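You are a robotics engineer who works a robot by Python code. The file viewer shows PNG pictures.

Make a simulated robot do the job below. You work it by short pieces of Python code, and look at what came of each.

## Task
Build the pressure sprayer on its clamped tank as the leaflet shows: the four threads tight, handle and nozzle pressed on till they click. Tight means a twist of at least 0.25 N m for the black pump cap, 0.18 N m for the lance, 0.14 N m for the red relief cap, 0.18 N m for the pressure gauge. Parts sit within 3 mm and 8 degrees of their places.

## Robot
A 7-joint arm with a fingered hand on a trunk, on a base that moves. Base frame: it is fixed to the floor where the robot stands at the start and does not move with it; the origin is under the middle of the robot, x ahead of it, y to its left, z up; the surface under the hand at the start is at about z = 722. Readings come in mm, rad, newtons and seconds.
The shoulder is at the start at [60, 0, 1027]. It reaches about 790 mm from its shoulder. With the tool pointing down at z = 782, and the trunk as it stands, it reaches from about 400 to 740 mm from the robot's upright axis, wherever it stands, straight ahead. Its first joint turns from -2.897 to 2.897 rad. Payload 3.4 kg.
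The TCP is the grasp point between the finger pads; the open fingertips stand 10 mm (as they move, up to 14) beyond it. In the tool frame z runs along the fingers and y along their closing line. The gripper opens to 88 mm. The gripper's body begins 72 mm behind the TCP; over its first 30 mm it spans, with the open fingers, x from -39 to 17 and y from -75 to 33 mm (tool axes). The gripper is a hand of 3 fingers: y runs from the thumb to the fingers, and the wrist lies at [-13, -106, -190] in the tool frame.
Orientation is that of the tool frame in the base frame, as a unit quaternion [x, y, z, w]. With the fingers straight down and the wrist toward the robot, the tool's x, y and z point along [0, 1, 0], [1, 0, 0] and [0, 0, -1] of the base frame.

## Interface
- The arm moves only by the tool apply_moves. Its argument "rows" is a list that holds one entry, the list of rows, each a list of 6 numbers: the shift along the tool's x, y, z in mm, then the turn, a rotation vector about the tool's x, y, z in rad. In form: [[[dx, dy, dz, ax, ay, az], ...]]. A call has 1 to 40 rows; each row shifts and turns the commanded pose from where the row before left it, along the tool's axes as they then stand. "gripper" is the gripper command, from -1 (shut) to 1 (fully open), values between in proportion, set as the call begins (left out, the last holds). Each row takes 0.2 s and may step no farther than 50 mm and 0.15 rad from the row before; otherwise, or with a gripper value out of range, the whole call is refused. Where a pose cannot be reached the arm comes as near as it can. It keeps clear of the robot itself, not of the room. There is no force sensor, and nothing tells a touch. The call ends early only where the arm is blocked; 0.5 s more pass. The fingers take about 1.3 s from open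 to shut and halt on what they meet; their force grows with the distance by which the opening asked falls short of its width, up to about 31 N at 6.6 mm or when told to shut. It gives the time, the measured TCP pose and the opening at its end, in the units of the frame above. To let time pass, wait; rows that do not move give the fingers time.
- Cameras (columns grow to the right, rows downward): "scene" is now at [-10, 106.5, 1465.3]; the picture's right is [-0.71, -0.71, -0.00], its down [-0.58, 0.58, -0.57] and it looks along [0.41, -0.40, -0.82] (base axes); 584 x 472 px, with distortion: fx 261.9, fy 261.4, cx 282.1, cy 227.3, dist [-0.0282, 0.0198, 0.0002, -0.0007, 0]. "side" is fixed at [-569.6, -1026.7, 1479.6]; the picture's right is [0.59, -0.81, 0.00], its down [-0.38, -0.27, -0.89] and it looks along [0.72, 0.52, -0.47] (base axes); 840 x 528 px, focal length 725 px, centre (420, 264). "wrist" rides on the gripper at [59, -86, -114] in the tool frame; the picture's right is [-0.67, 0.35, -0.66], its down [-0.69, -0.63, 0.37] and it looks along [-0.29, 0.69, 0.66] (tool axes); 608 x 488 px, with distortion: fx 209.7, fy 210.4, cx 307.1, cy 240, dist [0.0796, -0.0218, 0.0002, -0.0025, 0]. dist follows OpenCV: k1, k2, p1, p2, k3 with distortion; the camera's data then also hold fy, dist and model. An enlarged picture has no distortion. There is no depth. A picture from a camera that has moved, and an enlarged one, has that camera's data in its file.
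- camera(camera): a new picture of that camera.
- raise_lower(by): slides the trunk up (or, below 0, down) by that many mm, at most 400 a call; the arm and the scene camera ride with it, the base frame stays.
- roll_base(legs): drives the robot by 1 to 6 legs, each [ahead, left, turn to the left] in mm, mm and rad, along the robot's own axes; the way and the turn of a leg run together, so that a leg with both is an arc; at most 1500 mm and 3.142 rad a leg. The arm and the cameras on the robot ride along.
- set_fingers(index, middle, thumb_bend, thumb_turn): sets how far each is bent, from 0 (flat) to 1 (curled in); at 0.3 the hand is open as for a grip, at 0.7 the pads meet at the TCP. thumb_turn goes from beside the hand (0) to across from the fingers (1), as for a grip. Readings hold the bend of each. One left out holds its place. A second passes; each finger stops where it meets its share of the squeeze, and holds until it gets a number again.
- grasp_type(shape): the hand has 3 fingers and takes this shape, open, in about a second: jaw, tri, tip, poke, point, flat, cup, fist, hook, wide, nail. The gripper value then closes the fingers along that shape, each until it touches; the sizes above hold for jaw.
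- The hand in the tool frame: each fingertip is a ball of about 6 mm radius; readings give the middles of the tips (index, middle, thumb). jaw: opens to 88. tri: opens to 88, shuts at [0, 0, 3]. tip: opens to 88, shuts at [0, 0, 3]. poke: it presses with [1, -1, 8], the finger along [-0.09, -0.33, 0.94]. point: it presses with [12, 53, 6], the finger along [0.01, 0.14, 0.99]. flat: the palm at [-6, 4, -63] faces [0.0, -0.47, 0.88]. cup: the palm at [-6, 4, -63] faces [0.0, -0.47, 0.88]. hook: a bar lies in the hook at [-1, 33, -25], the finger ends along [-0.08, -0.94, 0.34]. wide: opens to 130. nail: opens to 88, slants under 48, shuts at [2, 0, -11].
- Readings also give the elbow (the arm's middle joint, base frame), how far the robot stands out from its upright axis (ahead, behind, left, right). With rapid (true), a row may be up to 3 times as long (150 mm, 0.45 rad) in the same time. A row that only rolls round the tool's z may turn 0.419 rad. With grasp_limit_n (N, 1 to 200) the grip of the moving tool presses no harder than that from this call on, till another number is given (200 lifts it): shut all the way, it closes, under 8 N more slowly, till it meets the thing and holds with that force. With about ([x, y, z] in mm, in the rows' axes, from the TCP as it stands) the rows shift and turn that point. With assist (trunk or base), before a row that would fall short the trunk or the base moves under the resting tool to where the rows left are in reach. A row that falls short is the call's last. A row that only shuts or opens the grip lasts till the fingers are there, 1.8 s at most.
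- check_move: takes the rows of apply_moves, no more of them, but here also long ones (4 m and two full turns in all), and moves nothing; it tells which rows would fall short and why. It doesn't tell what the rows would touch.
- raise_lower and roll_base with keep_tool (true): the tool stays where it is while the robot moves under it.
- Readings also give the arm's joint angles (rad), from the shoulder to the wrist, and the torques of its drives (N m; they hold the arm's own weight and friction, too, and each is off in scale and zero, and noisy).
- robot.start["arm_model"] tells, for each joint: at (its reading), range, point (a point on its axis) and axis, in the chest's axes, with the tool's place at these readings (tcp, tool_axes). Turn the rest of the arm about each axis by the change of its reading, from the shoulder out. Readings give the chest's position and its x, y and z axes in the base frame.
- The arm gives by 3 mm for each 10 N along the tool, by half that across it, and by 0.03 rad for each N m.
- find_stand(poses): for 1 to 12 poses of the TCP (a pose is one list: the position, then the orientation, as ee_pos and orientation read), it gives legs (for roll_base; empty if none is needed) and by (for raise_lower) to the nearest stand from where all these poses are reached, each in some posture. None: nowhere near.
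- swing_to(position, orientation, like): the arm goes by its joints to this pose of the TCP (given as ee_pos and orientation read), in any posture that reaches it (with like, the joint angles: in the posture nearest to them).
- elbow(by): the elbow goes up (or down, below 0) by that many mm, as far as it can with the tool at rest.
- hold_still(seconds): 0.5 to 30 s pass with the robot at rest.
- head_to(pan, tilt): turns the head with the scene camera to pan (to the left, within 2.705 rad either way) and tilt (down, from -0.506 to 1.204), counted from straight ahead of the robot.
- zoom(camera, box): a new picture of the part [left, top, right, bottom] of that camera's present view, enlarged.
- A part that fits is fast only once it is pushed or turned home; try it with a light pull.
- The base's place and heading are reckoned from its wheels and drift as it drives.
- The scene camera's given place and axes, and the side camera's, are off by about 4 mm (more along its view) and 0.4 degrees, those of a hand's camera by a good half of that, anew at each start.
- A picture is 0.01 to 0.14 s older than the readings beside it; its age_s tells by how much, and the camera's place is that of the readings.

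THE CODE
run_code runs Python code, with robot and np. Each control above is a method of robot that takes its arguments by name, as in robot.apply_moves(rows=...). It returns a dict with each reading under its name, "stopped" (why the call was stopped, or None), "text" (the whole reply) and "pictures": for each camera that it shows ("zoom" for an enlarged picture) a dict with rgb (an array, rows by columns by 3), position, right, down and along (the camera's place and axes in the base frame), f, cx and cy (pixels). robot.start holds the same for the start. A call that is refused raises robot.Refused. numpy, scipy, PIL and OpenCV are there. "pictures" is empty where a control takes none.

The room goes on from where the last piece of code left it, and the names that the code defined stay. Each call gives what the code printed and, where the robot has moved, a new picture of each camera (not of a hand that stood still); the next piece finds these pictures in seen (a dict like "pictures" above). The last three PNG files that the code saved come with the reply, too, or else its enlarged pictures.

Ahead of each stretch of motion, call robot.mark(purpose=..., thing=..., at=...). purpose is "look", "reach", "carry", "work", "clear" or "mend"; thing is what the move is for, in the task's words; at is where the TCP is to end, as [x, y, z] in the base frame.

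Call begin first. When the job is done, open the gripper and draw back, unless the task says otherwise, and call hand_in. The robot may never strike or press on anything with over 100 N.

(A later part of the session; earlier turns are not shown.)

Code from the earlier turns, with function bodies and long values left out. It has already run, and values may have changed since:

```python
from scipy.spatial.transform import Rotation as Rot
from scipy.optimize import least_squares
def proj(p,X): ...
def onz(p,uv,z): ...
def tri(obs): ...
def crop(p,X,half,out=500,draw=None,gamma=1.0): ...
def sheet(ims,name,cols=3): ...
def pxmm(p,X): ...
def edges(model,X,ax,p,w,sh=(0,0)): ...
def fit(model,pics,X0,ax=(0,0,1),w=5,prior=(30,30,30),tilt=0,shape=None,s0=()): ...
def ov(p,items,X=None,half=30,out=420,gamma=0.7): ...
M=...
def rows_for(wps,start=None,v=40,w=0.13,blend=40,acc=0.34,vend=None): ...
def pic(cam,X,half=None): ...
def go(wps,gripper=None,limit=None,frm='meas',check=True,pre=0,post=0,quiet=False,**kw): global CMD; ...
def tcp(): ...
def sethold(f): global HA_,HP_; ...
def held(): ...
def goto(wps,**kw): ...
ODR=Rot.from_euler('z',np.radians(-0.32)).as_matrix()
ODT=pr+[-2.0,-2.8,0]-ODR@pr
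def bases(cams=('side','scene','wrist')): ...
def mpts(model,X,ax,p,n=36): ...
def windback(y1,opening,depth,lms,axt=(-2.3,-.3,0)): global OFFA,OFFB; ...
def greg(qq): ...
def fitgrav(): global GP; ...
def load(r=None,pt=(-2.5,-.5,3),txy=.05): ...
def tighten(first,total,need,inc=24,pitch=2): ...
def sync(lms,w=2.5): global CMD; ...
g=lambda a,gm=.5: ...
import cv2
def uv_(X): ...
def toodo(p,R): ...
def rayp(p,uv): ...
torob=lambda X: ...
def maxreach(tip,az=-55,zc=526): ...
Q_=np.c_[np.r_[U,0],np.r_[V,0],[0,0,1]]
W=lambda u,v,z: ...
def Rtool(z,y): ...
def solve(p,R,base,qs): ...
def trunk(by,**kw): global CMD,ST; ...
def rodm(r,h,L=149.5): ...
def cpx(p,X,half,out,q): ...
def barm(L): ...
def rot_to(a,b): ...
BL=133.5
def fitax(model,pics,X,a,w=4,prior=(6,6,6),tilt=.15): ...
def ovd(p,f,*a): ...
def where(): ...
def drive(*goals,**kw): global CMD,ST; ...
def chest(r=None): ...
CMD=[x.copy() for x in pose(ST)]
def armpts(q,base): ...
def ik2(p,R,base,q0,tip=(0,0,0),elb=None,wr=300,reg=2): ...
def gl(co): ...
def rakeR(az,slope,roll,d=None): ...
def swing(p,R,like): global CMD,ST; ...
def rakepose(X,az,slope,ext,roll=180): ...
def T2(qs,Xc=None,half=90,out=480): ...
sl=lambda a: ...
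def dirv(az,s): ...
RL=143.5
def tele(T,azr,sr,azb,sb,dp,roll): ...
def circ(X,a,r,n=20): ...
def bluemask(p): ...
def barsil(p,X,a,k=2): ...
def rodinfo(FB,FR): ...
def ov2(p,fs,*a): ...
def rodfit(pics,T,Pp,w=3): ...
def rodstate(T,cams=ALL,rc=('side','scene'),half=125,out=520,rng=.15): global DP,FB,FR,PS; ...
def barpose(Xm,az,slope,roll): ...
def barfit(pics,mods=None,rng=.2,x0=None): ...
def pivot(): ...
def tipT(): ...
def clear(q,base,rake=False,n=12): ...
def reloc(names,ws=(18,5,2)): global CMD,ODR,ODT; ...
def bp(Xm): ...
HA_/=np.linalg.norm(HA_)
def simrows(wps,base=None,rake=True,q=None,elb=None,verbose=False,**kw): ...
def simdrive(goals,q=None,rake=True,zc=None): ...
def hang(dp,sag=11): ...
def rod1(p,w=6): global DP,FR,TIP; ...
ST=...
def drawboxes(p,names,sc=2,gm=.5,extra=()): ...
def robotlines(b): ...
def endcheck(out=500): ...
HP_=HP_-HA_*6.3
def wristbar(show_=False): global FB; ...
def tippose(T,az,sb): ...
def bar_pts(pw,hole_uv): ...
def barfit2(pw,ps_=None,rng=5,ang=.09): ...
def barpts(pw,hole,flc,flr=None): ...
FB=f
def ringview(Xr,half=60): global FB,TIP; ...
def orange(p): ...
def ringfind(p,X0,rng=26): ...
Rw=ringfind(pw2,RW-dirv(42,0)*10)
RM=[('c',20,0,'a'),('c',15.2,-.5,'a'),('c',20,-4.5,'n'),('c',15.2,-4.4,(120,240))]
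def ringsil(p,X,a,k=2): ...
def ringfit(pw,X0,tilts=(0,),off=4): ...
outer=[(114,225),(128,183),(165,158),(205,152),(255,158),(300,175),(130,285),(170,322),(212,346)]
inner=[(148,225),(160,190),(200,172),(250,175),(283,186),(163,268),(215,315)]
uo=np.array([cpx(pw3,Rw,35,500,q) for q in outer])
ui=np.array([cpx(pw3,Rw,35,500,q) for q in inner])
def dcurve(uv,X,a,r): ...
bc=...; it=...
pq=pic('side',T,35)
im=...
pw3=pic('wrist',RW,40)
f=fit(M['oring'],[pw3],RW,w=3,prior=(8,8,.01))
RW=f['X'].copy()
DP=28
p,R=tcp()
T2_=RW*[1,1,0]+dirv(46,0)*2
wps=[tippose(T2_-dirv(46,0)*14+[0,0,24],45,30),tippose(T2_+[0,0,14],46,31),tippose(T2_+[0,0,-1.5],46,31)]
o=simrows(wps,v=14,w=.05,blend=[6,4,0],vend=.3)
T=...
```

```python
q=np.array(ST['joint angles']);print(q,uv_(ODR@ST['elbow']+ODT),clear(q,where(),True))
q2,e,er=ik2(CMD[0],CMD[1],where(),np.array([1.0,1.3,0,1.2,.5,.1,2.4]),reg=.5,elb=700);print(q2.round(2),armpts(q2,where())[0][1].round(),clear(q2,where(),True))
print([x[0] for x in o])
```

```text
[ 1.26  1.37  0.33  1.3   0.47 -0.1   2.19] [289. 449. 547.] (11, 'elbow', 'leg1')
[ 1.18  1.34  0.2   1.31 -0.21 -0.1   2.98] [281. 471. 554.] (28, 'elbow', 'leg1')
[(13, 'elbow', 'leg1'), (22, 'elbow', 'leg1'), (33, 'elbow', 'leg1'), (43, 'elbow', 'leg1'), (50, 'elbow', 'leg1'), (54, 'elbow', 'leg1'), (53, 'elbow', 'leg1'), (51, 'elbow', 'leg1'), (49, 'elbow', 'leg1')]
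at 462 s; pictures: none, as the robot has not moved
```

```python
wps=[tippose(T2_-dirv(45,0)*14+[0,0,24],44,29),tippose(T2_+[0,0,14],45,30),tippose(T2_+[0,0,-1.5],45,30)]
goto(wps,v=14,w=.05,blend=[6,4,0],vend=.3,post=1);print(clear(np.array(ST['joint angles']),where(),True))
T3=T2_+dirv(176,0)*48
Ra=CMD[1];pa=CMD[0]+T3-T2_
o=simrows([(pa,Ra)],v=7);print(min(x[0] for x in o),o[-1][2].round(2))
if min(x[0] for x in o)[0]>15:
    go([(pa,Ra)],frm='cmd',v=7,post=1)
    T=ringview(RW+dirv(176,0)*38)
```

```text
t 464.5 pos [766.8  538.45 135.2 ] yaw -150.3 z-axis [0.806, 0.477, -0.351] gap 22.4 stopped None 
  tips [[4.9, 16.8, 2.6], [-9.6, 18.2, 3.1], [-0.5, -19.2, 3.1]] q [1.031, 1.71, -0.047, 0.492, 0.442, 0.419, 2.552] 
  tq [0.1, -15.72, -0.02, -4.78, 0.09, -0.52, 0.0] chest z 526.8
  rows 10 meas-goal [0.37 1.87 0.14] [ 0.16 -0.02 -0.09] meas-cmd [0.38 1.87 0.14] [ 0.16 -0.02 -0.09]
(53, 'elbow', 'leg1')
(53, 'elbow', 'leg1') [1.05 1.46 0.09 1.01 0.45 0.14 2.42]
t 467.2 pos [721.64 554.57 135.1 ] yaw -150.3 z-axis [0.806, 0.477, -0.351] gap 23.2 stopped None 
  tips [[4.2, 16.0, 2.6], [-9.6, 18.2, 3.1], [0.8, -20.1, 2.7]] q [1.037, 1.47, 0.08, 0.99, 0.471, 0.152, 2.424] 
  tq [0.1, -15.07, 0.56, -4.28, 0.03, -0.41, 0.0] chest z 526.8
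  rows 10 meas-goal [0.63 2.44 0.04] [ 0.16 -0.02 -0.09] meas-cmd [0.63 2.44 0.04] [ 0.16 -0.02 -0.09]
in hand [  2.54  14.17 114.66] [0.035, 0.144, 0.989] inl 0.97
axis at the pads [-1.38 -2.11  3.  ] depth 20.6 [[4.2, 16.0, 2.6], [-9.6, 18.2, 3.1], [0.8, -20.1, 2.7]] t 467.2
tip by model [690.7 851.5   3.2] slope 39.8
at 467 s; pictures: scene, wrist, side, a.png
```

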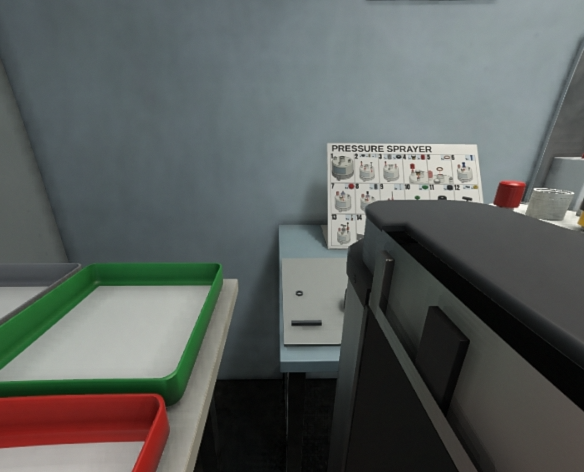

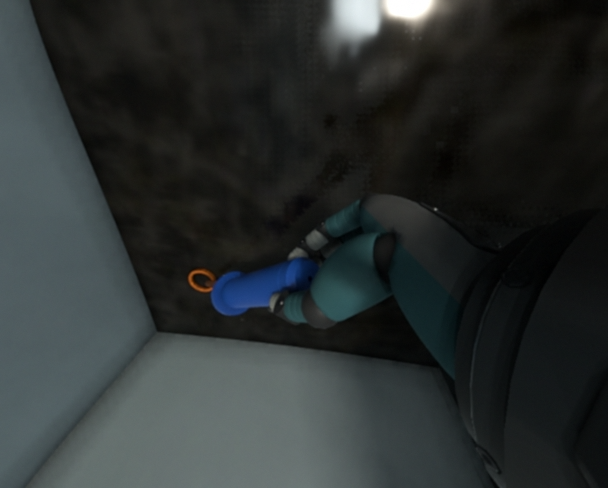

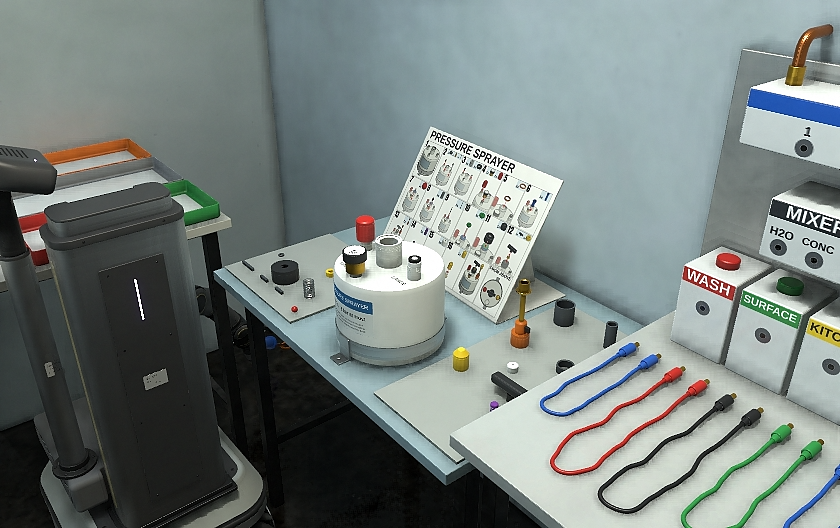

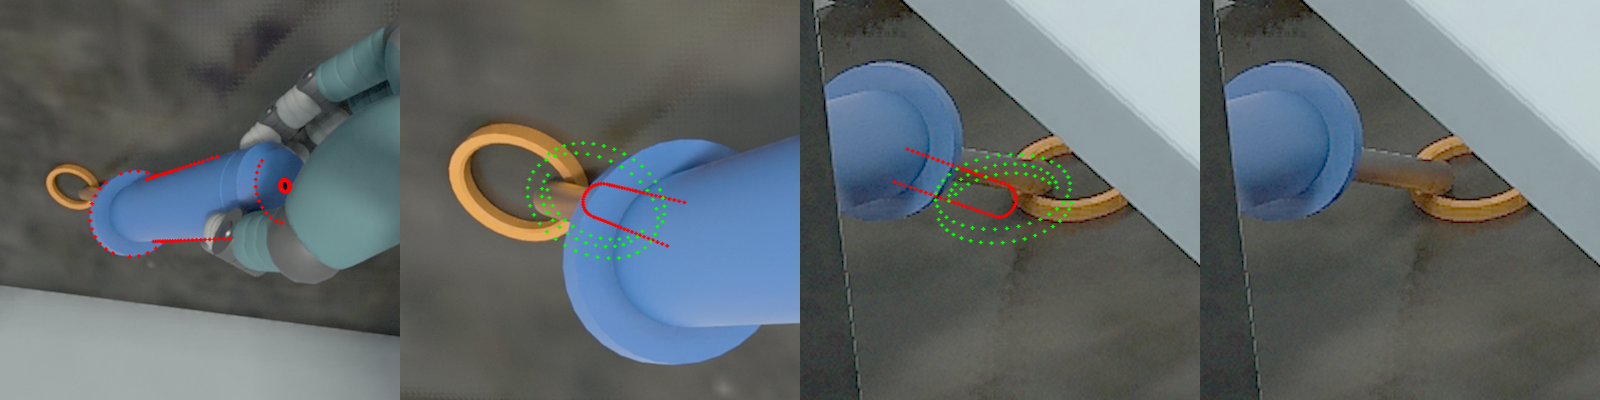

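```python
pw2=pic('wrist',T,60);pq=pic('side',T,60)
# line the side camera up with the robot's own frame by ring and flange
fr=fit(M['oring'],[pw2],RW+dirv(176,0)*12,w=8,prior=(20,20,.01));fr=fit(M['oring'],[pw2],fr['X'],w=2,prior=(20,20,.01));print('ring',(Q_.T@fr['X']).round(1),'moved',(Q_.T@(fr['X']-RW)).round(1))
fs=fit(M['oring'],[pq],fr['X'],w=5,prior=(10,10,.01));dS=fs['X']-fr['X'];print('side-wrist',(Q_.T@dS).round(1))
pq2=dict(pq,position=pq['position']-dS)
tp,e=tri([(pw2,cpx(pw2,T,60,400,(149,198))),(pq2,cpx(pq,T,60,400,(238,179)))]);print((Q_.T@tp).round(1),np.round(e,1))
FR=fitax({'wrist':[('c',5,-.8,'n'),('s',5,-2,-14)],'side':[('c',5,-.8,'n'),('s',5,-2,-30),('s',5,-30,-55)]},[pw2,pq2],tp,(tp-hang(DP)[1])/np.linalg.norm(tp-hang(DP)[1]),w=1.5,prior=(4,4,4),tilt=.02);dp=rodinfo(FB,FR)
print('barrel az %.1f'%np.degrees(np.arctan2(*(Q_.T@FB['ax'])[1::-1])))
sheet([ov2(pw2,[FR,fr],tp,35,520,.5),ov2(pq2,[FR,fr,dict(FB,model=[('c',22.7,-8,'a')])],tp,35,520,.4)],'a.png')
```

```text
ring [715.8 848.8   4.9] moved [-14.6  -1.3   0. ]
side-wrist [-0.4  0.7  0. ]
[704.3 850.1   5.9] [0.5 0.5]
mouth [628. 793.  82.] barrel slope 28.8 | tip [703.8 849.4   6.8] rod slope 36.9 az 38.0 piston depth 23.5
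barrel az 43.3
at 467 s; pictures: a.png
```

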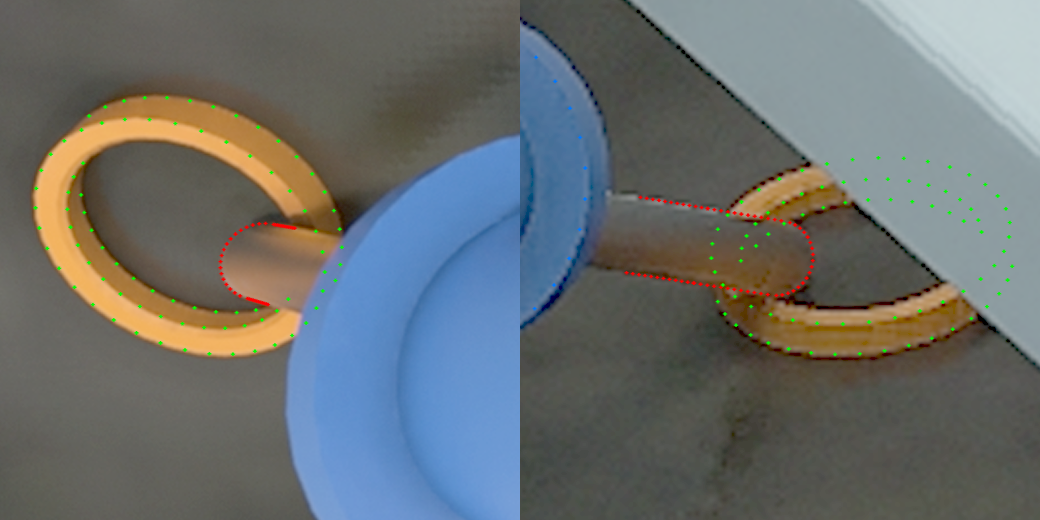

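```python
RW=fr['X'].copy();DP=24.5
p,R=tcp();Tn=hang(DP)[0];TIP=R.T@(Tn-p);az0=np.degrees(np.arctan2(*(Q_.T@FB['ax'])[1::-1]));print((Q_.T@Tn).round(1),az0,sl(FB['ax']))
wps=[tippose(Tn+W(-6,0,-4.5),az0+.5,29.5),tippose(Tn+W(-30,0,-6),az0+3,32),tippose(Tn+W(-62,-1,-6),az0+6,35)]
o=simrows(wps,v=8,w=.04,blend=[3,10,0]);print(min(x[0] for x in o),o[-1][2].round(2),max(x[1] for x in o))
def rodview(Rg,Tg,half=45):
    """ring by the hand camera; rod tip by both"""
    global FB,FR,RW
    bases();X,a=held();pw=pic('wrist',X-a*75,85);FB=fitax(M['bar2'],[pw],X,a,w=2.5,prior=(2,2,2),tilt=.06);sethold(FB);pivot()
    T,Pp=hang(DP);pw2=pic('wrist',Rg,half+10);pq=pic('side',Rg,half+10)
    c=ringfind(pw2,Rg,30)
    if c is not None:c=fit(M['oring'],[pw2],c,w=2,prior=(4,4,.01))['X'];RW=c
    print('ring',(Q_.T@RW).round(1),'hanging tip',(Q_.T@T).round(1),'barrel az %.1f slope %.1f'%(np.degrees(np.arctan2(*(Q_.T@FB['ax'])[1::-1])),sl(FB['ax'])))
    its=[dict(X=T,ax=(T-Pp)/RL,model=[('c',5,-.8,'n'),('s',5,-2,-45)]),dict(X=RW,ax=(0,0,1),model=M['oring'])]
    sheet([ov2(pw,[FB],X-a*75,85,480,.5),ov(pw2,its,RW,half,480,.5),ov(pq,its,RW,half,480,.4)],'a.png');return pw2,pq
if min(x[0] for x in o)[0]>15:
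    goto(wps,v=8,w=.04,blend=[3,10,0],post=1);print(clear(np.array(ST['joint angles']),where(),True))
    pw2,pq=rodview(RW+W(-55,0,0),None)
```

```text
[692.9 853.6   1.5] 43.28865080986718 28.836020818742828
(55, 'barrel', 'floor') [1.02 1.32 0.07 1.19 0.44 0.22 2.4 ] 0.0
t 469.6 pos [684.35 562.63 148.5 ] yaw -146.1 z-axis [0.716, 0.533, -0.45] gap 23.1 stopped None 
  tips [[5.1, 16.4, 2.3], [-9.6, 18.2, 3.1], [0.8, -20.1, 2.7]] q [1.016, 1.325, 0.063, 1.176, 0.45, 0.232, 2.395] 
  tq [0.04, -14.82, 0.49, -3.93, 0.04, -0.39, -0.01] chest z 526.8
  rows 9 meas-goal [ 0.1   3.97 -0.3 ] [ 0.12  0.18 -0.1 ] meas-cmd [ 0.1   3.97 -0.3 ] [ 0.12  0.18 -0.1 ]
(62, 'barrel', 'floor')
in hand [  5.11  17.49 124.85] [0.104, 0.105, 0.989] inl 0.84
axis at the pads [-7.66  4.56  3.  ] depth 10.3 [[5.1, 16.4, 2.3], [-9.6, 18.2, 3.1], [0.8, -20.1, 2.7]] t 469.6
ring [682.4 843.7   4.9] hanging tip [643.9 856.1  -9.4] barrel az 44.6 slope 32.8
at 470 s; pictures: scene, wrist, side, a.png
```

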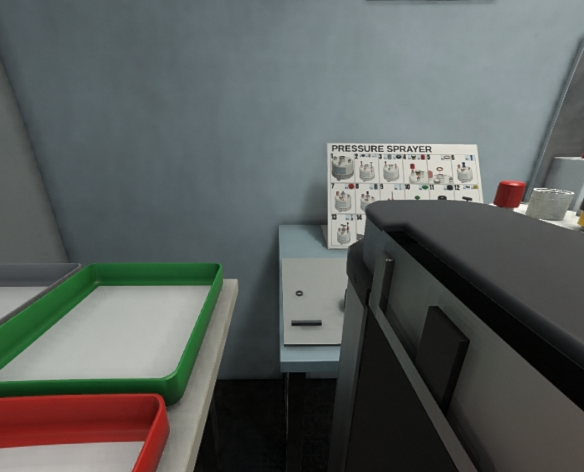

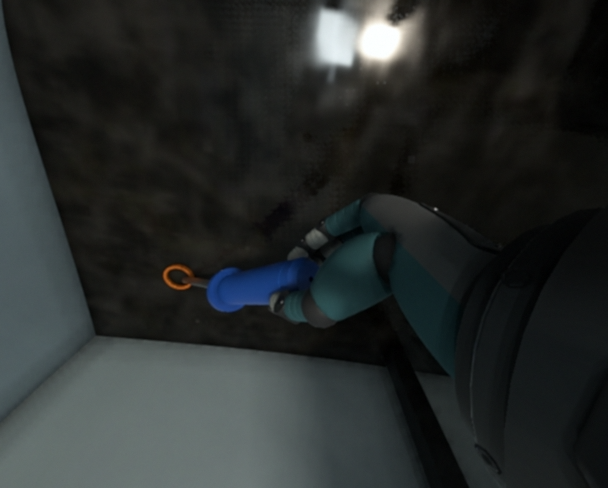

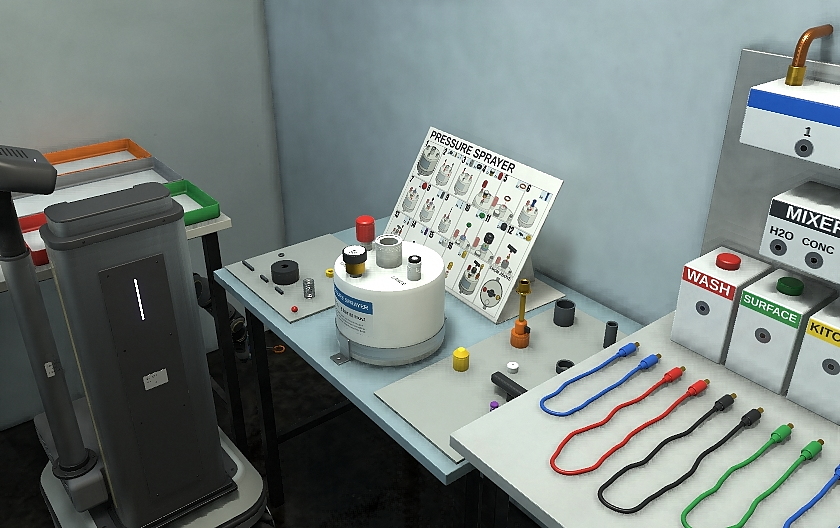

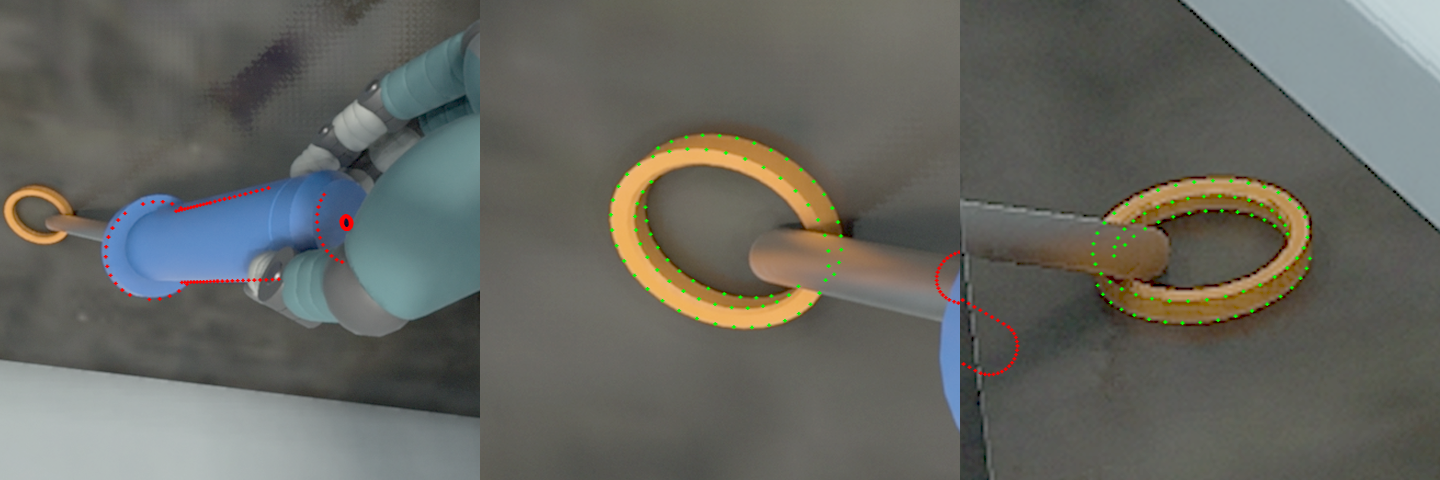

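```python
BX=np.array([-2.,-1.6,20.3,.08,.12])
def barcon(pw):
    global BX,FB,HP_,HA_
    p,R=tcp();mod=M['bar2']['wrist']
    def un(x):d=np.array([x[3],x[4],1.]);d/=np.linalg.norm(d);return p+R@(np.array([x[0],x[1],3])+d*(BL-x[2])),R@d
    best=None
    for sx in(0,-2,2):
      for dx in(0,-.04,.04):
        for dy in(0,-.03,.03):
            x=BX+[sx,0,0,dx,dy]
            for ww in(2,1.2,.6):
                e,nn,wt=edges(mod,*un(x),pw,ww,(0,0))
                res=lambda x:np.r_[((mpts(mod,*un(x),pw)[0]-e)*nn).sum(1)*wt/.6,(x[1]+1.6)*8,(x[2]-20.3)*3]
                o=least_squares(res,x,loss='cauchy',x_scale=[1,1,1,.02,.02],max_nfev=8);x=o.x
            uv,nrm=mpts(mod,*un(x),pw);im=cv2.GaussianBlur(pw['rgb'].astype(np.float32),(0,0),1);k=1.2*pxmm(pw,un(x)[0])
            smp=lambda q:im[np.clip(q[:,1].round().astype(int),0,im.shape[0]-1),np.clip(q[:,0].round().astype(int),0,im.shape[1]-1)]
            sc_=np.minimum(np.abs(smp(uv+nrm*k)-smp(uv-nrm*k)).sum(1),60).mean()
            if best is None or sc_>best[0]:best=(sc_,x)
    BX=best[1];X,a=un(BX);FB=dict(X=X,ax=a,model=M['bar2'],inl=1);HP_=R.T@(X-p);HA_=R.T@a
    print('pads',BX[:3].round(1),'dir',BX[3:].round(3).tolist(),'score %.0f'%best[0],'barrel az %.1f slope %.1f'%(np.degrees(np.arctan2(*(Q_.T@a)[1::-1])),sl(a)))
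def rodcon(pics,Tg,w=3):
    """rod hinged at the piston: fit depth and direction"""
    global DP,FR
    best=None
    for d0 in(DP,):
        Pp=FB['X']-d0*FB['ax'];r0=(Tg-Pp)/np.linalg.norm(Tg-Pp);x=np.r_[d0,np.degrees(np.arctan2(*(Q_.T@r0)[1::-1])),sl(r0)]
        un=lambda x:(FB['X']-x[0]*FB['ax']+RL*dirv(x[1],x[2]),dirv(x[1],x[2]))
        x=least_squares(lambda x:un(x)[0]-Tg,x).x
        mods={'wrist':[('c',5,-.8,'n'),('s',5,-2,-30)],'side':[('c',5,-.8,'n'),('s',5,-2,-30),('s',5,-30,-50)]}
        for ww in(w,1.5,.8):
            Es=[edges(mods[p['cam']],*un(x),p,ww,(0,0)) for p in pics]
            x=least_squares(lambda x:np.concatenate([((mpts(mods[p['cam']],*un(x),p)[0]-e)*nn).sum(1)*wt/.6 for p,(e,nn,wt) in zip(pics,Es)]),x,loss='cauchy',max_nfev=10).x
    T,r=un(x);FR=dict(X=T,ax=r,model=mods);DP=float(x[0]);print('rod depth %.1f az %.1f slope %.1f'%tuple(x),'cone %.1f'%np.degrees(np.arccos(r@FB['ax'])),'tip',(Q_.T@T).round(1))
p,R=tcp();Xc=p+R@np.array([3,8,45]);pw=pic('wrist',Xc,85);barcon(pw)
rodcon([pw2,pq],RW*[1,1,0]+dirv(195,0)*10+[0,0,4.5])
sheet([ov2(pw,[FB],Xc,85,480,.5),ov2(pw2,[FR],RW,45,480,.5),ov2(pq,[FR],RW,45,480,.4)],'a.png')
```

```text
pads [-1.3 -1.6 20.2] dir [0.089, 0.143] score 55 barrel az 45.6 slope 34.9
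rod depth 18.6 az 32.5 slope 36.4 cone 10.8 tip [669.6 840.7   9.3]
at 470 s; pictures: a.png
```

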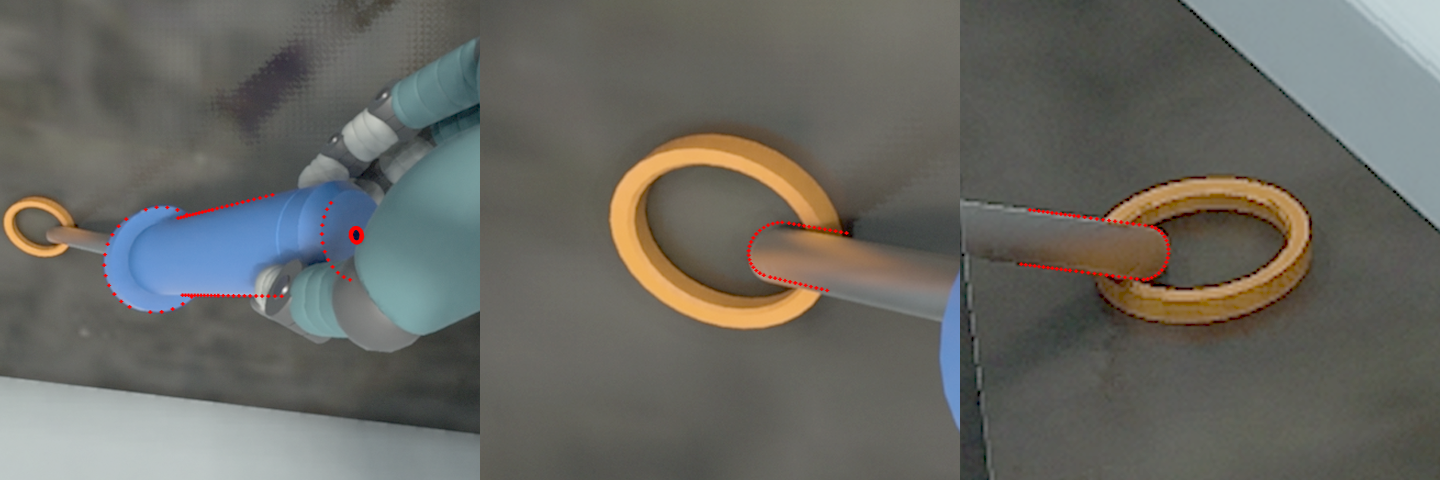

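```python
Tq=FR['X']+FR['ax']*5.5;DP=13.5;Pp=FB['X']-DP*FB['ax'];rr=(Tq-Pp)/np.linalg.norm(Tq-Pp);azr=np.degrees(np.arctan2(*(Q_.T@rr)[1::-1]));print((Q_.T@Tq).round(1),azr,sl(rr))
Tq=Pp+RL*rr
wps=[tele(Tq,azr,sl(rr),42,35.5,18,0),tele(Tq,azr+1,sl(rr)+1,38,37,27,0),tele(Tq,azr+2,sl(rr)+2,37,38,37,0)]
o=simrows(wps,v=6,w=.04,blend=[3,3,0]);print(min(x[0] for x in o),o[-1][2].round(2),max(x[1] for x in o))
def view(Rg=None,half=45,Tg=None):
    global RW
    bases();p,R=tcp();Xc=p+R@np.array([3,8,45]);pw=pic('wrist',Xc,85);barcon(pw)
    Rg=RW if Rg is None else Rg;pw2=pic('wrist',Rg,half+15);pq=pic('side',Rg,half+15);c=ringfind(pw2,Rg,30)
    if c is not None:RW=fit(M['oring'],[pw2],c,w=2,prior=(4,4,.01))['X']
    print('ring',(Q_.T@RW).round(1));sheet([ov2(pw,[FB],Xc,85,480,.5),ov(pw2,[],RW,half,480,.5),ov(pq,[],RW,half,480,.4)],'a.png');return pw2,pq
def tipfloor(pw2,q,half=45,z=4.2):
    """rod state from the tip's centre as clicked in the hand camera's tile, taken as resting on the floor"""
    global DP
    T=onz(pw2,cpx(pw2,RW,half,480,q),z);t=np.linspace(0,100,401);dd=np.linalg.norm(FB['X']-np.outer(t,FB['ax'])-T,axis=1);DP=float(t[np.argmin(abs(dd-RL))]);r=(T-(FB['X']-DP*FB['ax']))/RL
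    print('tip',(Q_.T@T).round(1),'from ring',(Q_.T@(T-RW)).round(1),'depth',DP,'az %.1f slope %.1f cone %.1f'%(np.degrees(np.arctan2(*(Q_.T@r)[1::-1])),sl(r),np.degrees(np.arccos(r@FB['ax']))));return T,r
if min(x[0] for x in o)[0]>15 and max(x[1] for x in o)<1:
    goto(wps,v=6,w=.04,blend=[3,3,0],post=1);pw2,pq=view()
```

```text
[673.3 843.1   6. ] 32.02499962618346 36.457293186937946
(50, 'barrel', 'floor') [ 0.84  1.44 -0.16  0.93  0.51  0.4   2.74] 0.0
t 472.0 pos [702.27 577.44 142.9 ] yaw -158.1 z-axis [0.767, 0.413, -0.491] gap 24.6 stopped None 
  tips [[5.1, 16.4, 2.3], [-9.5, 17.3, 2.0], [0.3, -20.2, 1.8]] q [0.845, 1.443, -0.155, 0.935, 0.524, 0.394, 2.714] 
  tq [0.11, -15.84, -0.75, -4.04, 0.05, -0.42, 0.0] chest z 526.8
  rows 9 meas-goal [-0.35  2.04  0.03] [ 0.35 -0.24  0.2 ] meas-cmd [-0.35  2.04  0.03] [ 0.35 -0.24  0.2 ]
pads [-1.6 -1.6 20.3] dir [0.044, 0.126] score 54 barrel az 40.6 slope 36.7
ring [684.4 845.1   4.9]
at 472 s; pictures: scene, wrist, side, a.png
```

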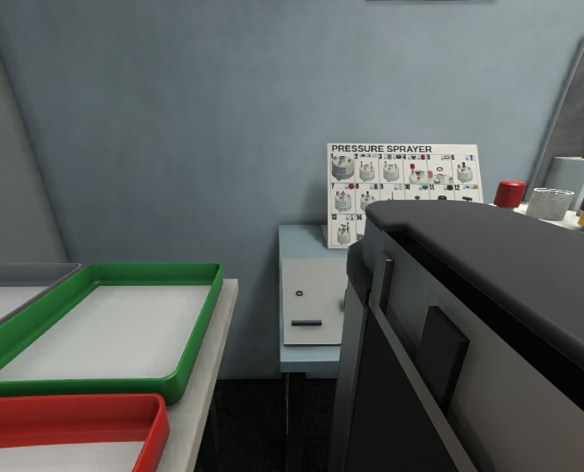

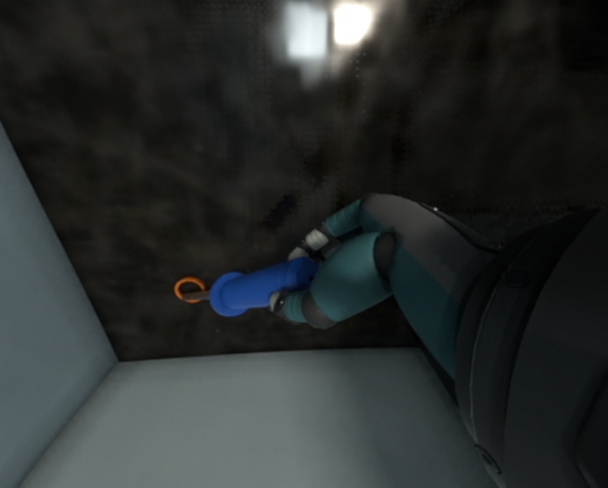

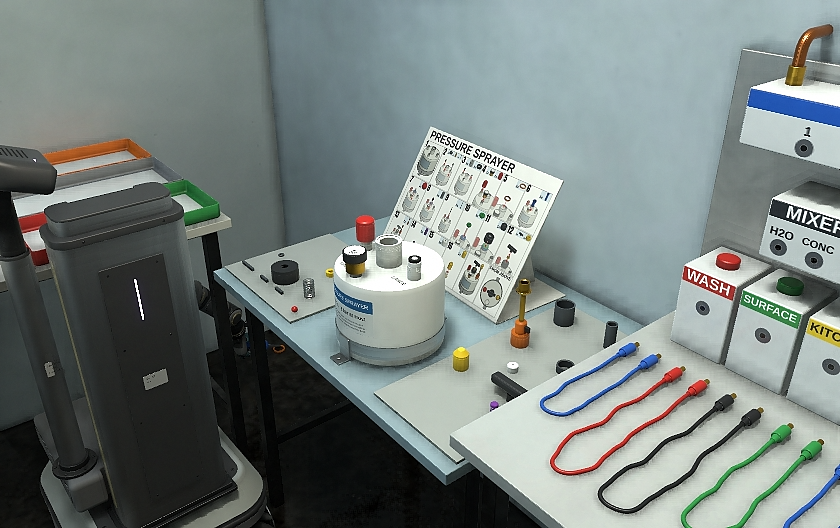

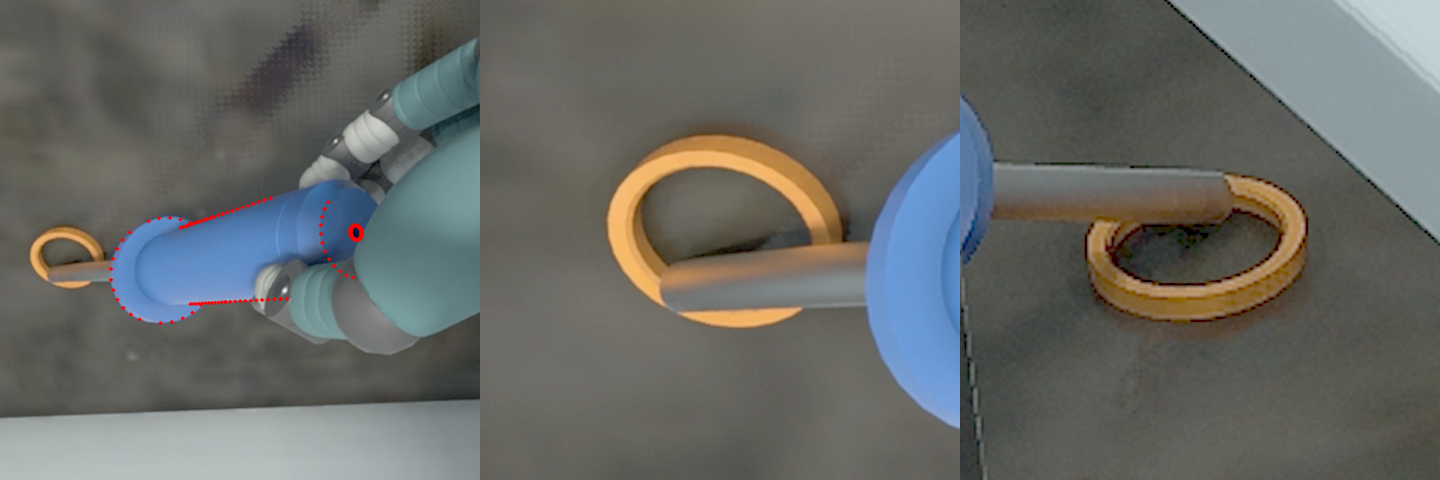

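```python
import inspect
pw2,pq=view(RW)
```

```text
pads [-1.7 -1.6 20.5] dir [0.04, 0.129] score 54 barrel az 40.8 slope 36.9
ring [684.4 845.1   4.9]
at 472 s; pictures: a.png
```

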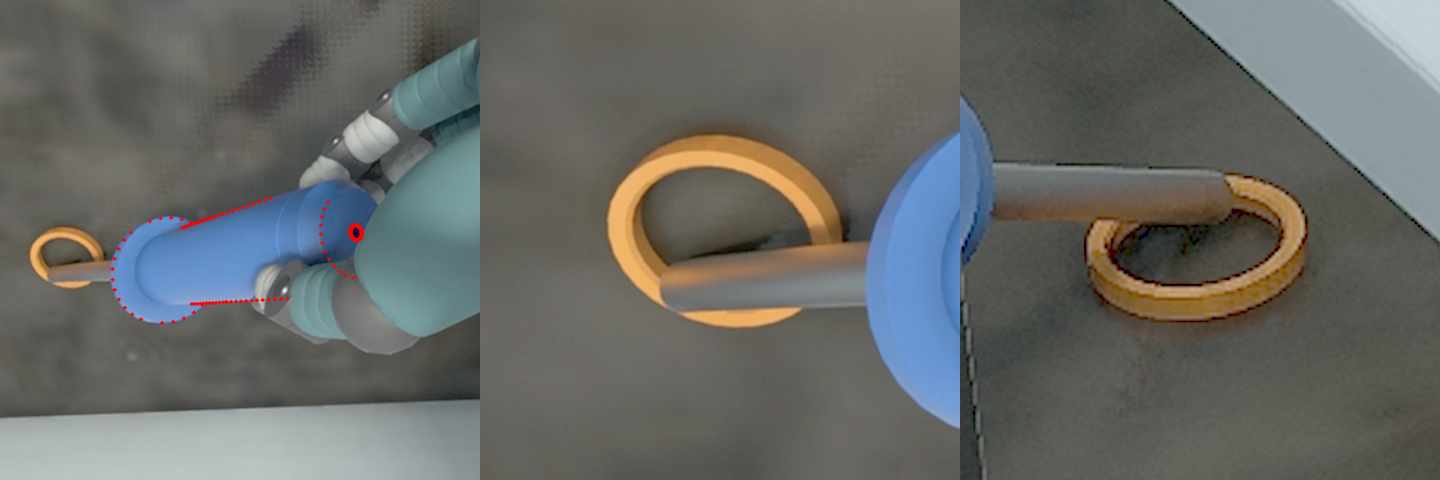

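```python
T,r=tipfloor(pw2,(205,285))
a=crop(pw2,RW,35,700,gamma=.8);b=crop(pq,RW,35,700,gamma=.8);sheet([a,b],'a.png')
```

```text
tip [693.6 855.7   4.2] from ring [ 9.1 10.5 -0.7] depth 14.25 az 31.2 slope 33.6 cone 8.7
at 472 s; pictures: a.png
```

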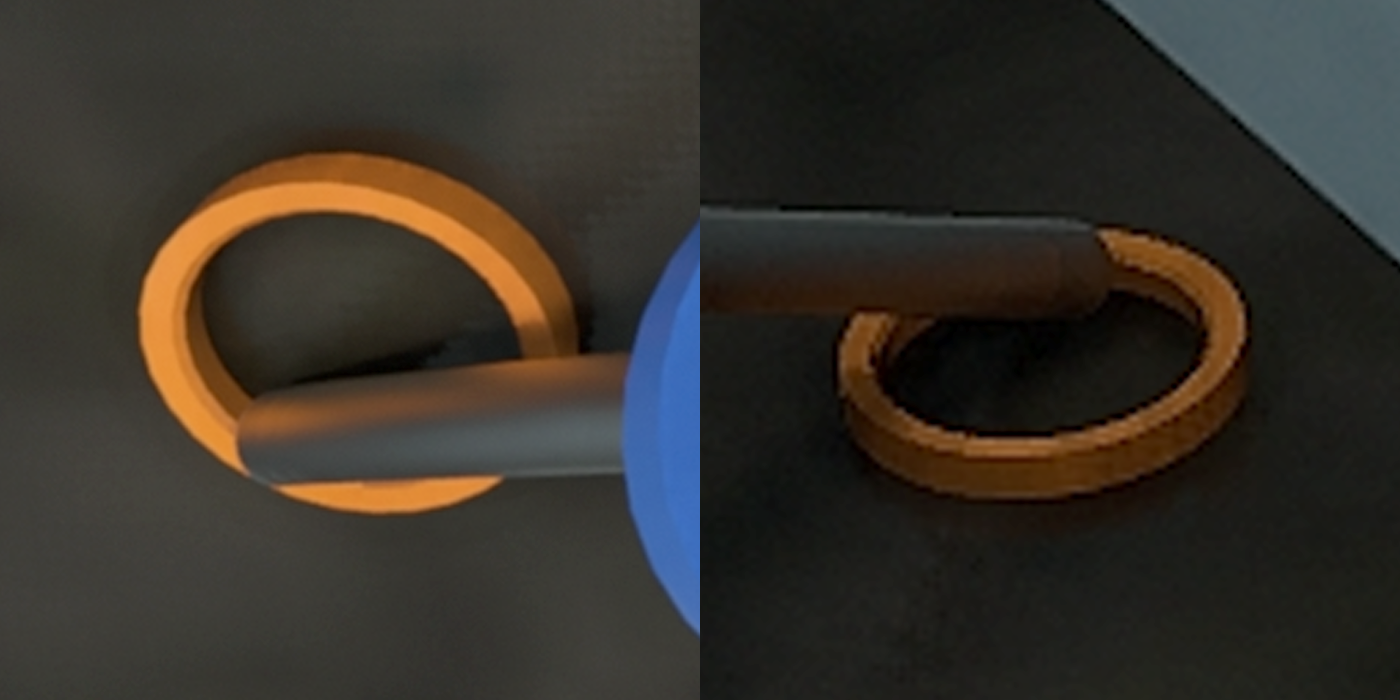

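```python
Fs=fit(M['oring'],[pq],RW,w=3,prior=(8,8,.01));print('side ring',Q_.T@Fs['X'],Fs['inl'])
pq_=dict(pq);pq_['position']=pq['position']+(RW-Fs['X'])
X,e=tri([(pw2,cpx(pw2,RW,35,700,(262,437))),(pq_,cpx(pq,RW,35,700,(1097-700,272)))]);print('tip',Q_.T@X,Q_.T@(X-RW),e)
Xm=(FB['X']+X)/2
pwr=pic('wrist',Xm,90);psr=pic('side',Xm,100);psr['position']=psr['position']+(RW-Fs['X'])
rodcon([pw2,pq_],X)
sheet([ov2(pw2,[FR],RW,45,480,.7),ov2(pq_,[FR],RW,45,480,.7),ov2(psr,[FR,FB],Xm,100,480,.7)],'a.png')
```

```text
side ring [684.55 846.96   4.9 ] 0.8809523809523809
tip [697.99 858.66   0.46] [13.59 13.52 -4.44] [np.float64(0.18529186941419534), np.float64(0.1852918694144506)]
rod depth 14.1 az 31.3 slope 33.7 cone 8.4 tip [693.5 855.9   3.9]
at 472 s; pictures: a.png
```

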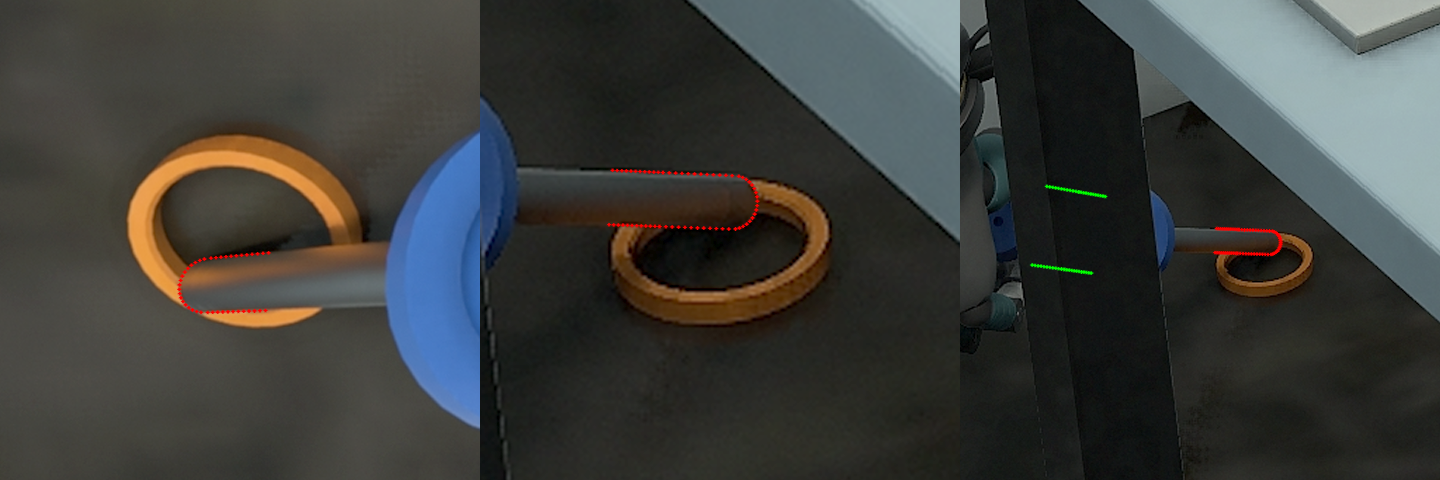

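```python
bs=where();qn=np.array(ST['joint angles']);print(bs,qn,ST['elbow'],Q_.T@np.array(ST['elbow']))
def cocked(azb,sb,phi,c=11):
    """rod direction cocked by c deg; phi 0 = right, 90 = up, 180 = left, -90 = down"""
    a=dirv(azb,sb);rt=dirv(azb-90,0);up=np.cross(rt,a);ph=np.radians(phi);return a*np.cos(np.radians(c))+(rt*np.cos(ph)+up*np.sin(ph))*np.sin(np.radians(c))
def tele2(T,azb,sb,phi,dp,c=11,roll=0):
    R=rakeR(azb,sb,roll,HA_);return np.array(T,float)-RL*cocked(azb,sb,phi,c)+dp*dirv(azb,sb)-R@HP_,R
def test(T,azb,sb,phi,dp,base=None,q=None,elb=None,roll=0):
    global TIP
    base=bs if base is None else base;p,R=tele2(T,azb,sb,phi,dp,roll=roll);TIP=R.T@(T-p)
    q_,e,er=ik2(p,R,base,qn if q is None else q,reg=1,elb=elb);return q_,e,er,clear(q_,base,True)
for tu,tv in[(640,840),(580,820),(520,800),(460,790),(400,780),(350,770),(300,760),(260,760)]:
    out=[]
    for azb in(20,35,50,65,80,95):
        for sb in(35,45,55,65,80):
            q_,e,er,cl=test(W(tu,tv,4),azb,sb,25,20)
            if e<1 and er<.5 and cl[0]>8:out.append((azb,sb,cl[0]))
    print((tu,tv),out)
```

```text
[ 41.7  303.85  89.96 526.8 ] [ 0.84  1.44 -0.15  0.94  0.52  0.39  2.71] [381.2, 421.6, 528.1] [260.   505.43 528.1 ]
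(640, 840) [(35, 35, 29), (35, 45, 58), (50, 35, 41), (50, 45, 58), (65, 45, 54)]
(580, 820) [(35, 45, 19), (35, 55, 53), (50, 35, 17), (50, 45, 55), (50, 55, 73), (65, 45, 45), (65, 55, 73), (80, 45, 23), (80, 55, 62)]
(520, 800) [(35, 65, 30), (50, 55, 26), (50, 65, 57), (65, 45, 29), (65, 55, 62), (65, 65, 86), (80, 55, 64), (80, 65, 86), (95, 55, 48), (95, 65, 82)]
(460, 790) [(20, 35, 38), (65, 55, 10), (65, 65, 32), (80, 55, 42), (80, 65, 70), (95, 55, 47), (95, 65, 75), (95, 80, 98)]
(400, 780) [(20, 35, 41), (35, 35, 41), (35, 45, 34), (50, 45, 9), (80, 65, 15), (80, 80, 29), (95, 55, 31), (95, 65, 49), (95, 80, 43)]
(350, 770) [(20, 35, 41), (35, 35, 41), (35, 45, 46), (35, 55, 37), (35, 65, 16), (50, 35, 41), (50, 45, 43), (50, 55, 20), (65, 45, 22)]
(300, 760) [(20, 35, 41), (20, 45, 58), (35, 35, 41), (35, 45, 43), (35, 55, 29), (35, 65, 50), (35, 80, 15), (50, 35, 41), (50, 45, 43), (50, 55, 12), (50, 65, 16), (50, 80, 14), (65, 35, 40), (65, 45, 39), (65, 55, 9), (65, 65, 11), (80, 45, 14), (80, 55, 12)]
(260, 760) [(20, 35, 41), (20, 45, 58), (35, 35, 41), (35, 45, 45), (35, 55, 32), (35, 65, 58), (35, 80, 55), (50, 35, 41), (50, 45, 45), (50, 55, 9), (50, 65, 12), (50, 80, 54), (65, 35, 41), (65, 45, 46), (65, 80, 45), (80, 35, 10), (80, 45, 23), (80, 80, 38), (95, 55, 10), (95, 80, 24)]
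at 472 s; pictures: none, as the robot has not moved
```

```python
T0=FR['X'].copy();p,R=tcp();print('tcp',p,'CMD-true',CMD[0]-p,np.degrees(Rot.from_matrix(CMD[1]@R.T).as_rotvec()))
def path(specs,dp):
    wps=[tele2(W(tu,tv,4.2),az,sb,phi,dp) for tu,tv,az,sb,phi in specs];return wps
def simw(wps,phi=30,dp=20,**kw):
    global TIP
    p,R=tcp();d=CMD[0]-p;pp,RR=tele2(np.zeros(3),50,45,phi,dp);TIP=RR.T@(-pp)
    o=simrows([(a+d,b) for a,b in wps],**kw);print('rows',len(o),'min clear',min(x[0] for x in o),'max err',max(x[1] for x in o),'q end',o[-1][2].round(2));return o
wps=path([(692.5,858,42.5,37,25),(665,856,52,38.5,30),(630,848,62,42,30)],14.1)
P0=FB['X']-DP*FB['ax']
for a,b in wps:
    Pp=a+b@HP_-14.1*b@HA_;print('tcp',Q_.T@a,'piston shift along rod',(Pp-P0)@FR['ax'],Q_.T@(Pp-P0))
o=simw(wps,v=8,w=.04,blend=5)
print(robot.check_move(rows=[rows_for([(a+CMD[0]-p,b) for a,b in wps],start=CMD,v=8,w=.04,blend=5)])['text'])
print([round(np.linalg.norm(armpts(x[2],bs)[0][2]-armpts(x[2],bs)[0][0])) for x in o])
```

```text
tcp [702.27 577.44 142.9 ] CMD-true [ 0.35 -2.04 -0.03] [-0.35  0.24 -0.2 ]
tcp [528.14 738.64 139.32] piston shift along rod 0.12974697106593672 [-3.88  1.75 -3.84]
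tcp [524.87 712.27 142.9 ] piston shift along rod -18.977677429480078 [-18.34 -16.82  -2.39]
tcp [521.11 689.93 154.82] piston shift along rod -43.36698426662753 [-35.92 -35.22   4.71]
rows 13 min clear (48, 'barrel', 'floor') max err 0.0 q end [1.07 1.32 0.02 1.09 0.39 0.51 2.21]
every row is in reach
fingertips at the last pose, as now bent (base frame): [[694.0, 480.0, 139.0], [683.0, 489.0, 140.0], [704.0, 497.0, 170.0]]
[540, 539, 538, 535, 532, 530, 528, 527, 526, 525, 524, 524, 524]
at 472 s; pictures: scene, wrist, side
```

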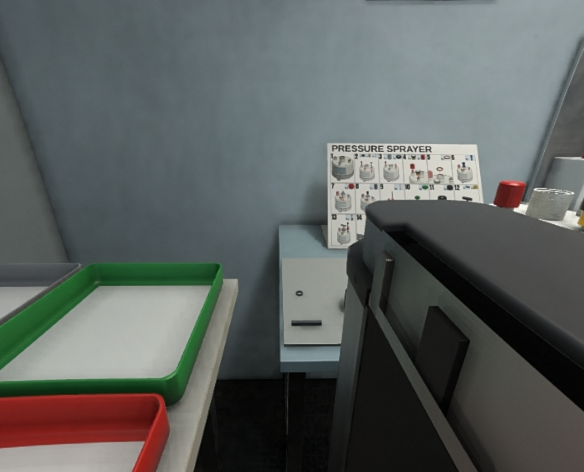

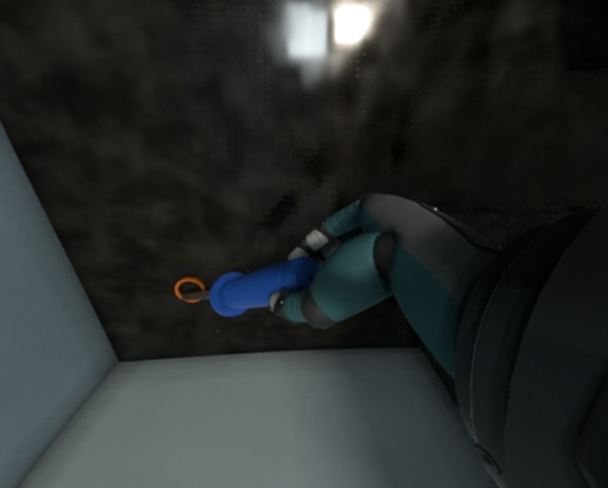

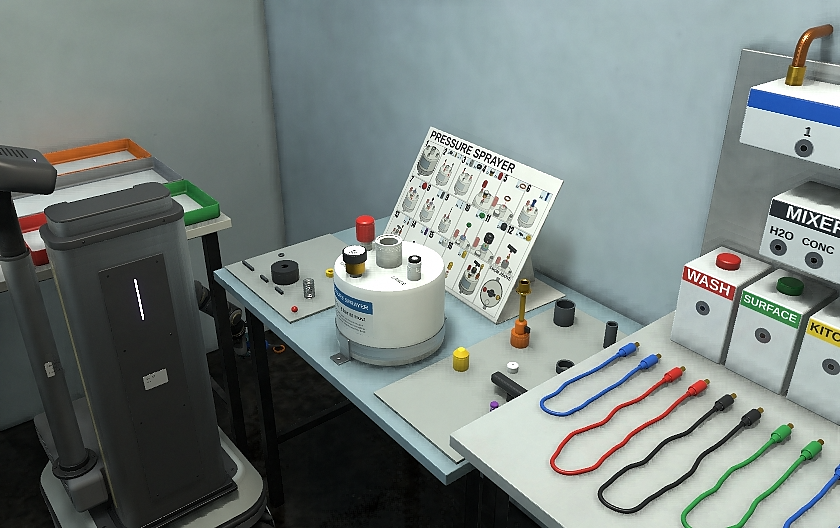

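```python
robot.mark(purpose='mend',thing='orange O-ring',at=[float(x) for x in wps[-1][0]])
goto(wps,v=7,w=.035,blend=4,acc=.25)
pw2,pq=view(W(640,848,4.9))
```

```text
t 475.6 pos [682.17 531.95 153.7 ] yaw -133.2 z-axis [0.535, 0.63, -0.564] gap 24.2 stopped None 
  tips [[5.1, 16.4, 2.3], [-9.5, 17.3, 2.0], [0.3, -20.2, 1.8]] q [1.063, 1.325, 0.009, 1.086, 0.407, 0.51, 2.206] 
  tq [-0.1, -15.64, 0.21, -3.77, 0.12, -0.26, 0.0] chest z 526.8
  rows 15 meas-goal [ 0.86  1.22 -1.08] [ 0.24 -0.17 -0.25] meas-cmd [ 0.86  1.21 -1.08] [ 0.24 -0.17 -0.25]
pads [-1.6 -1.7 20.2] dir [0.084, 0.126] score 53 barrel az 58.5 slope 41.4
ring [647.9 841.3   4.9]
at 476 s; pictures: scene, wrist, side, a.png
```

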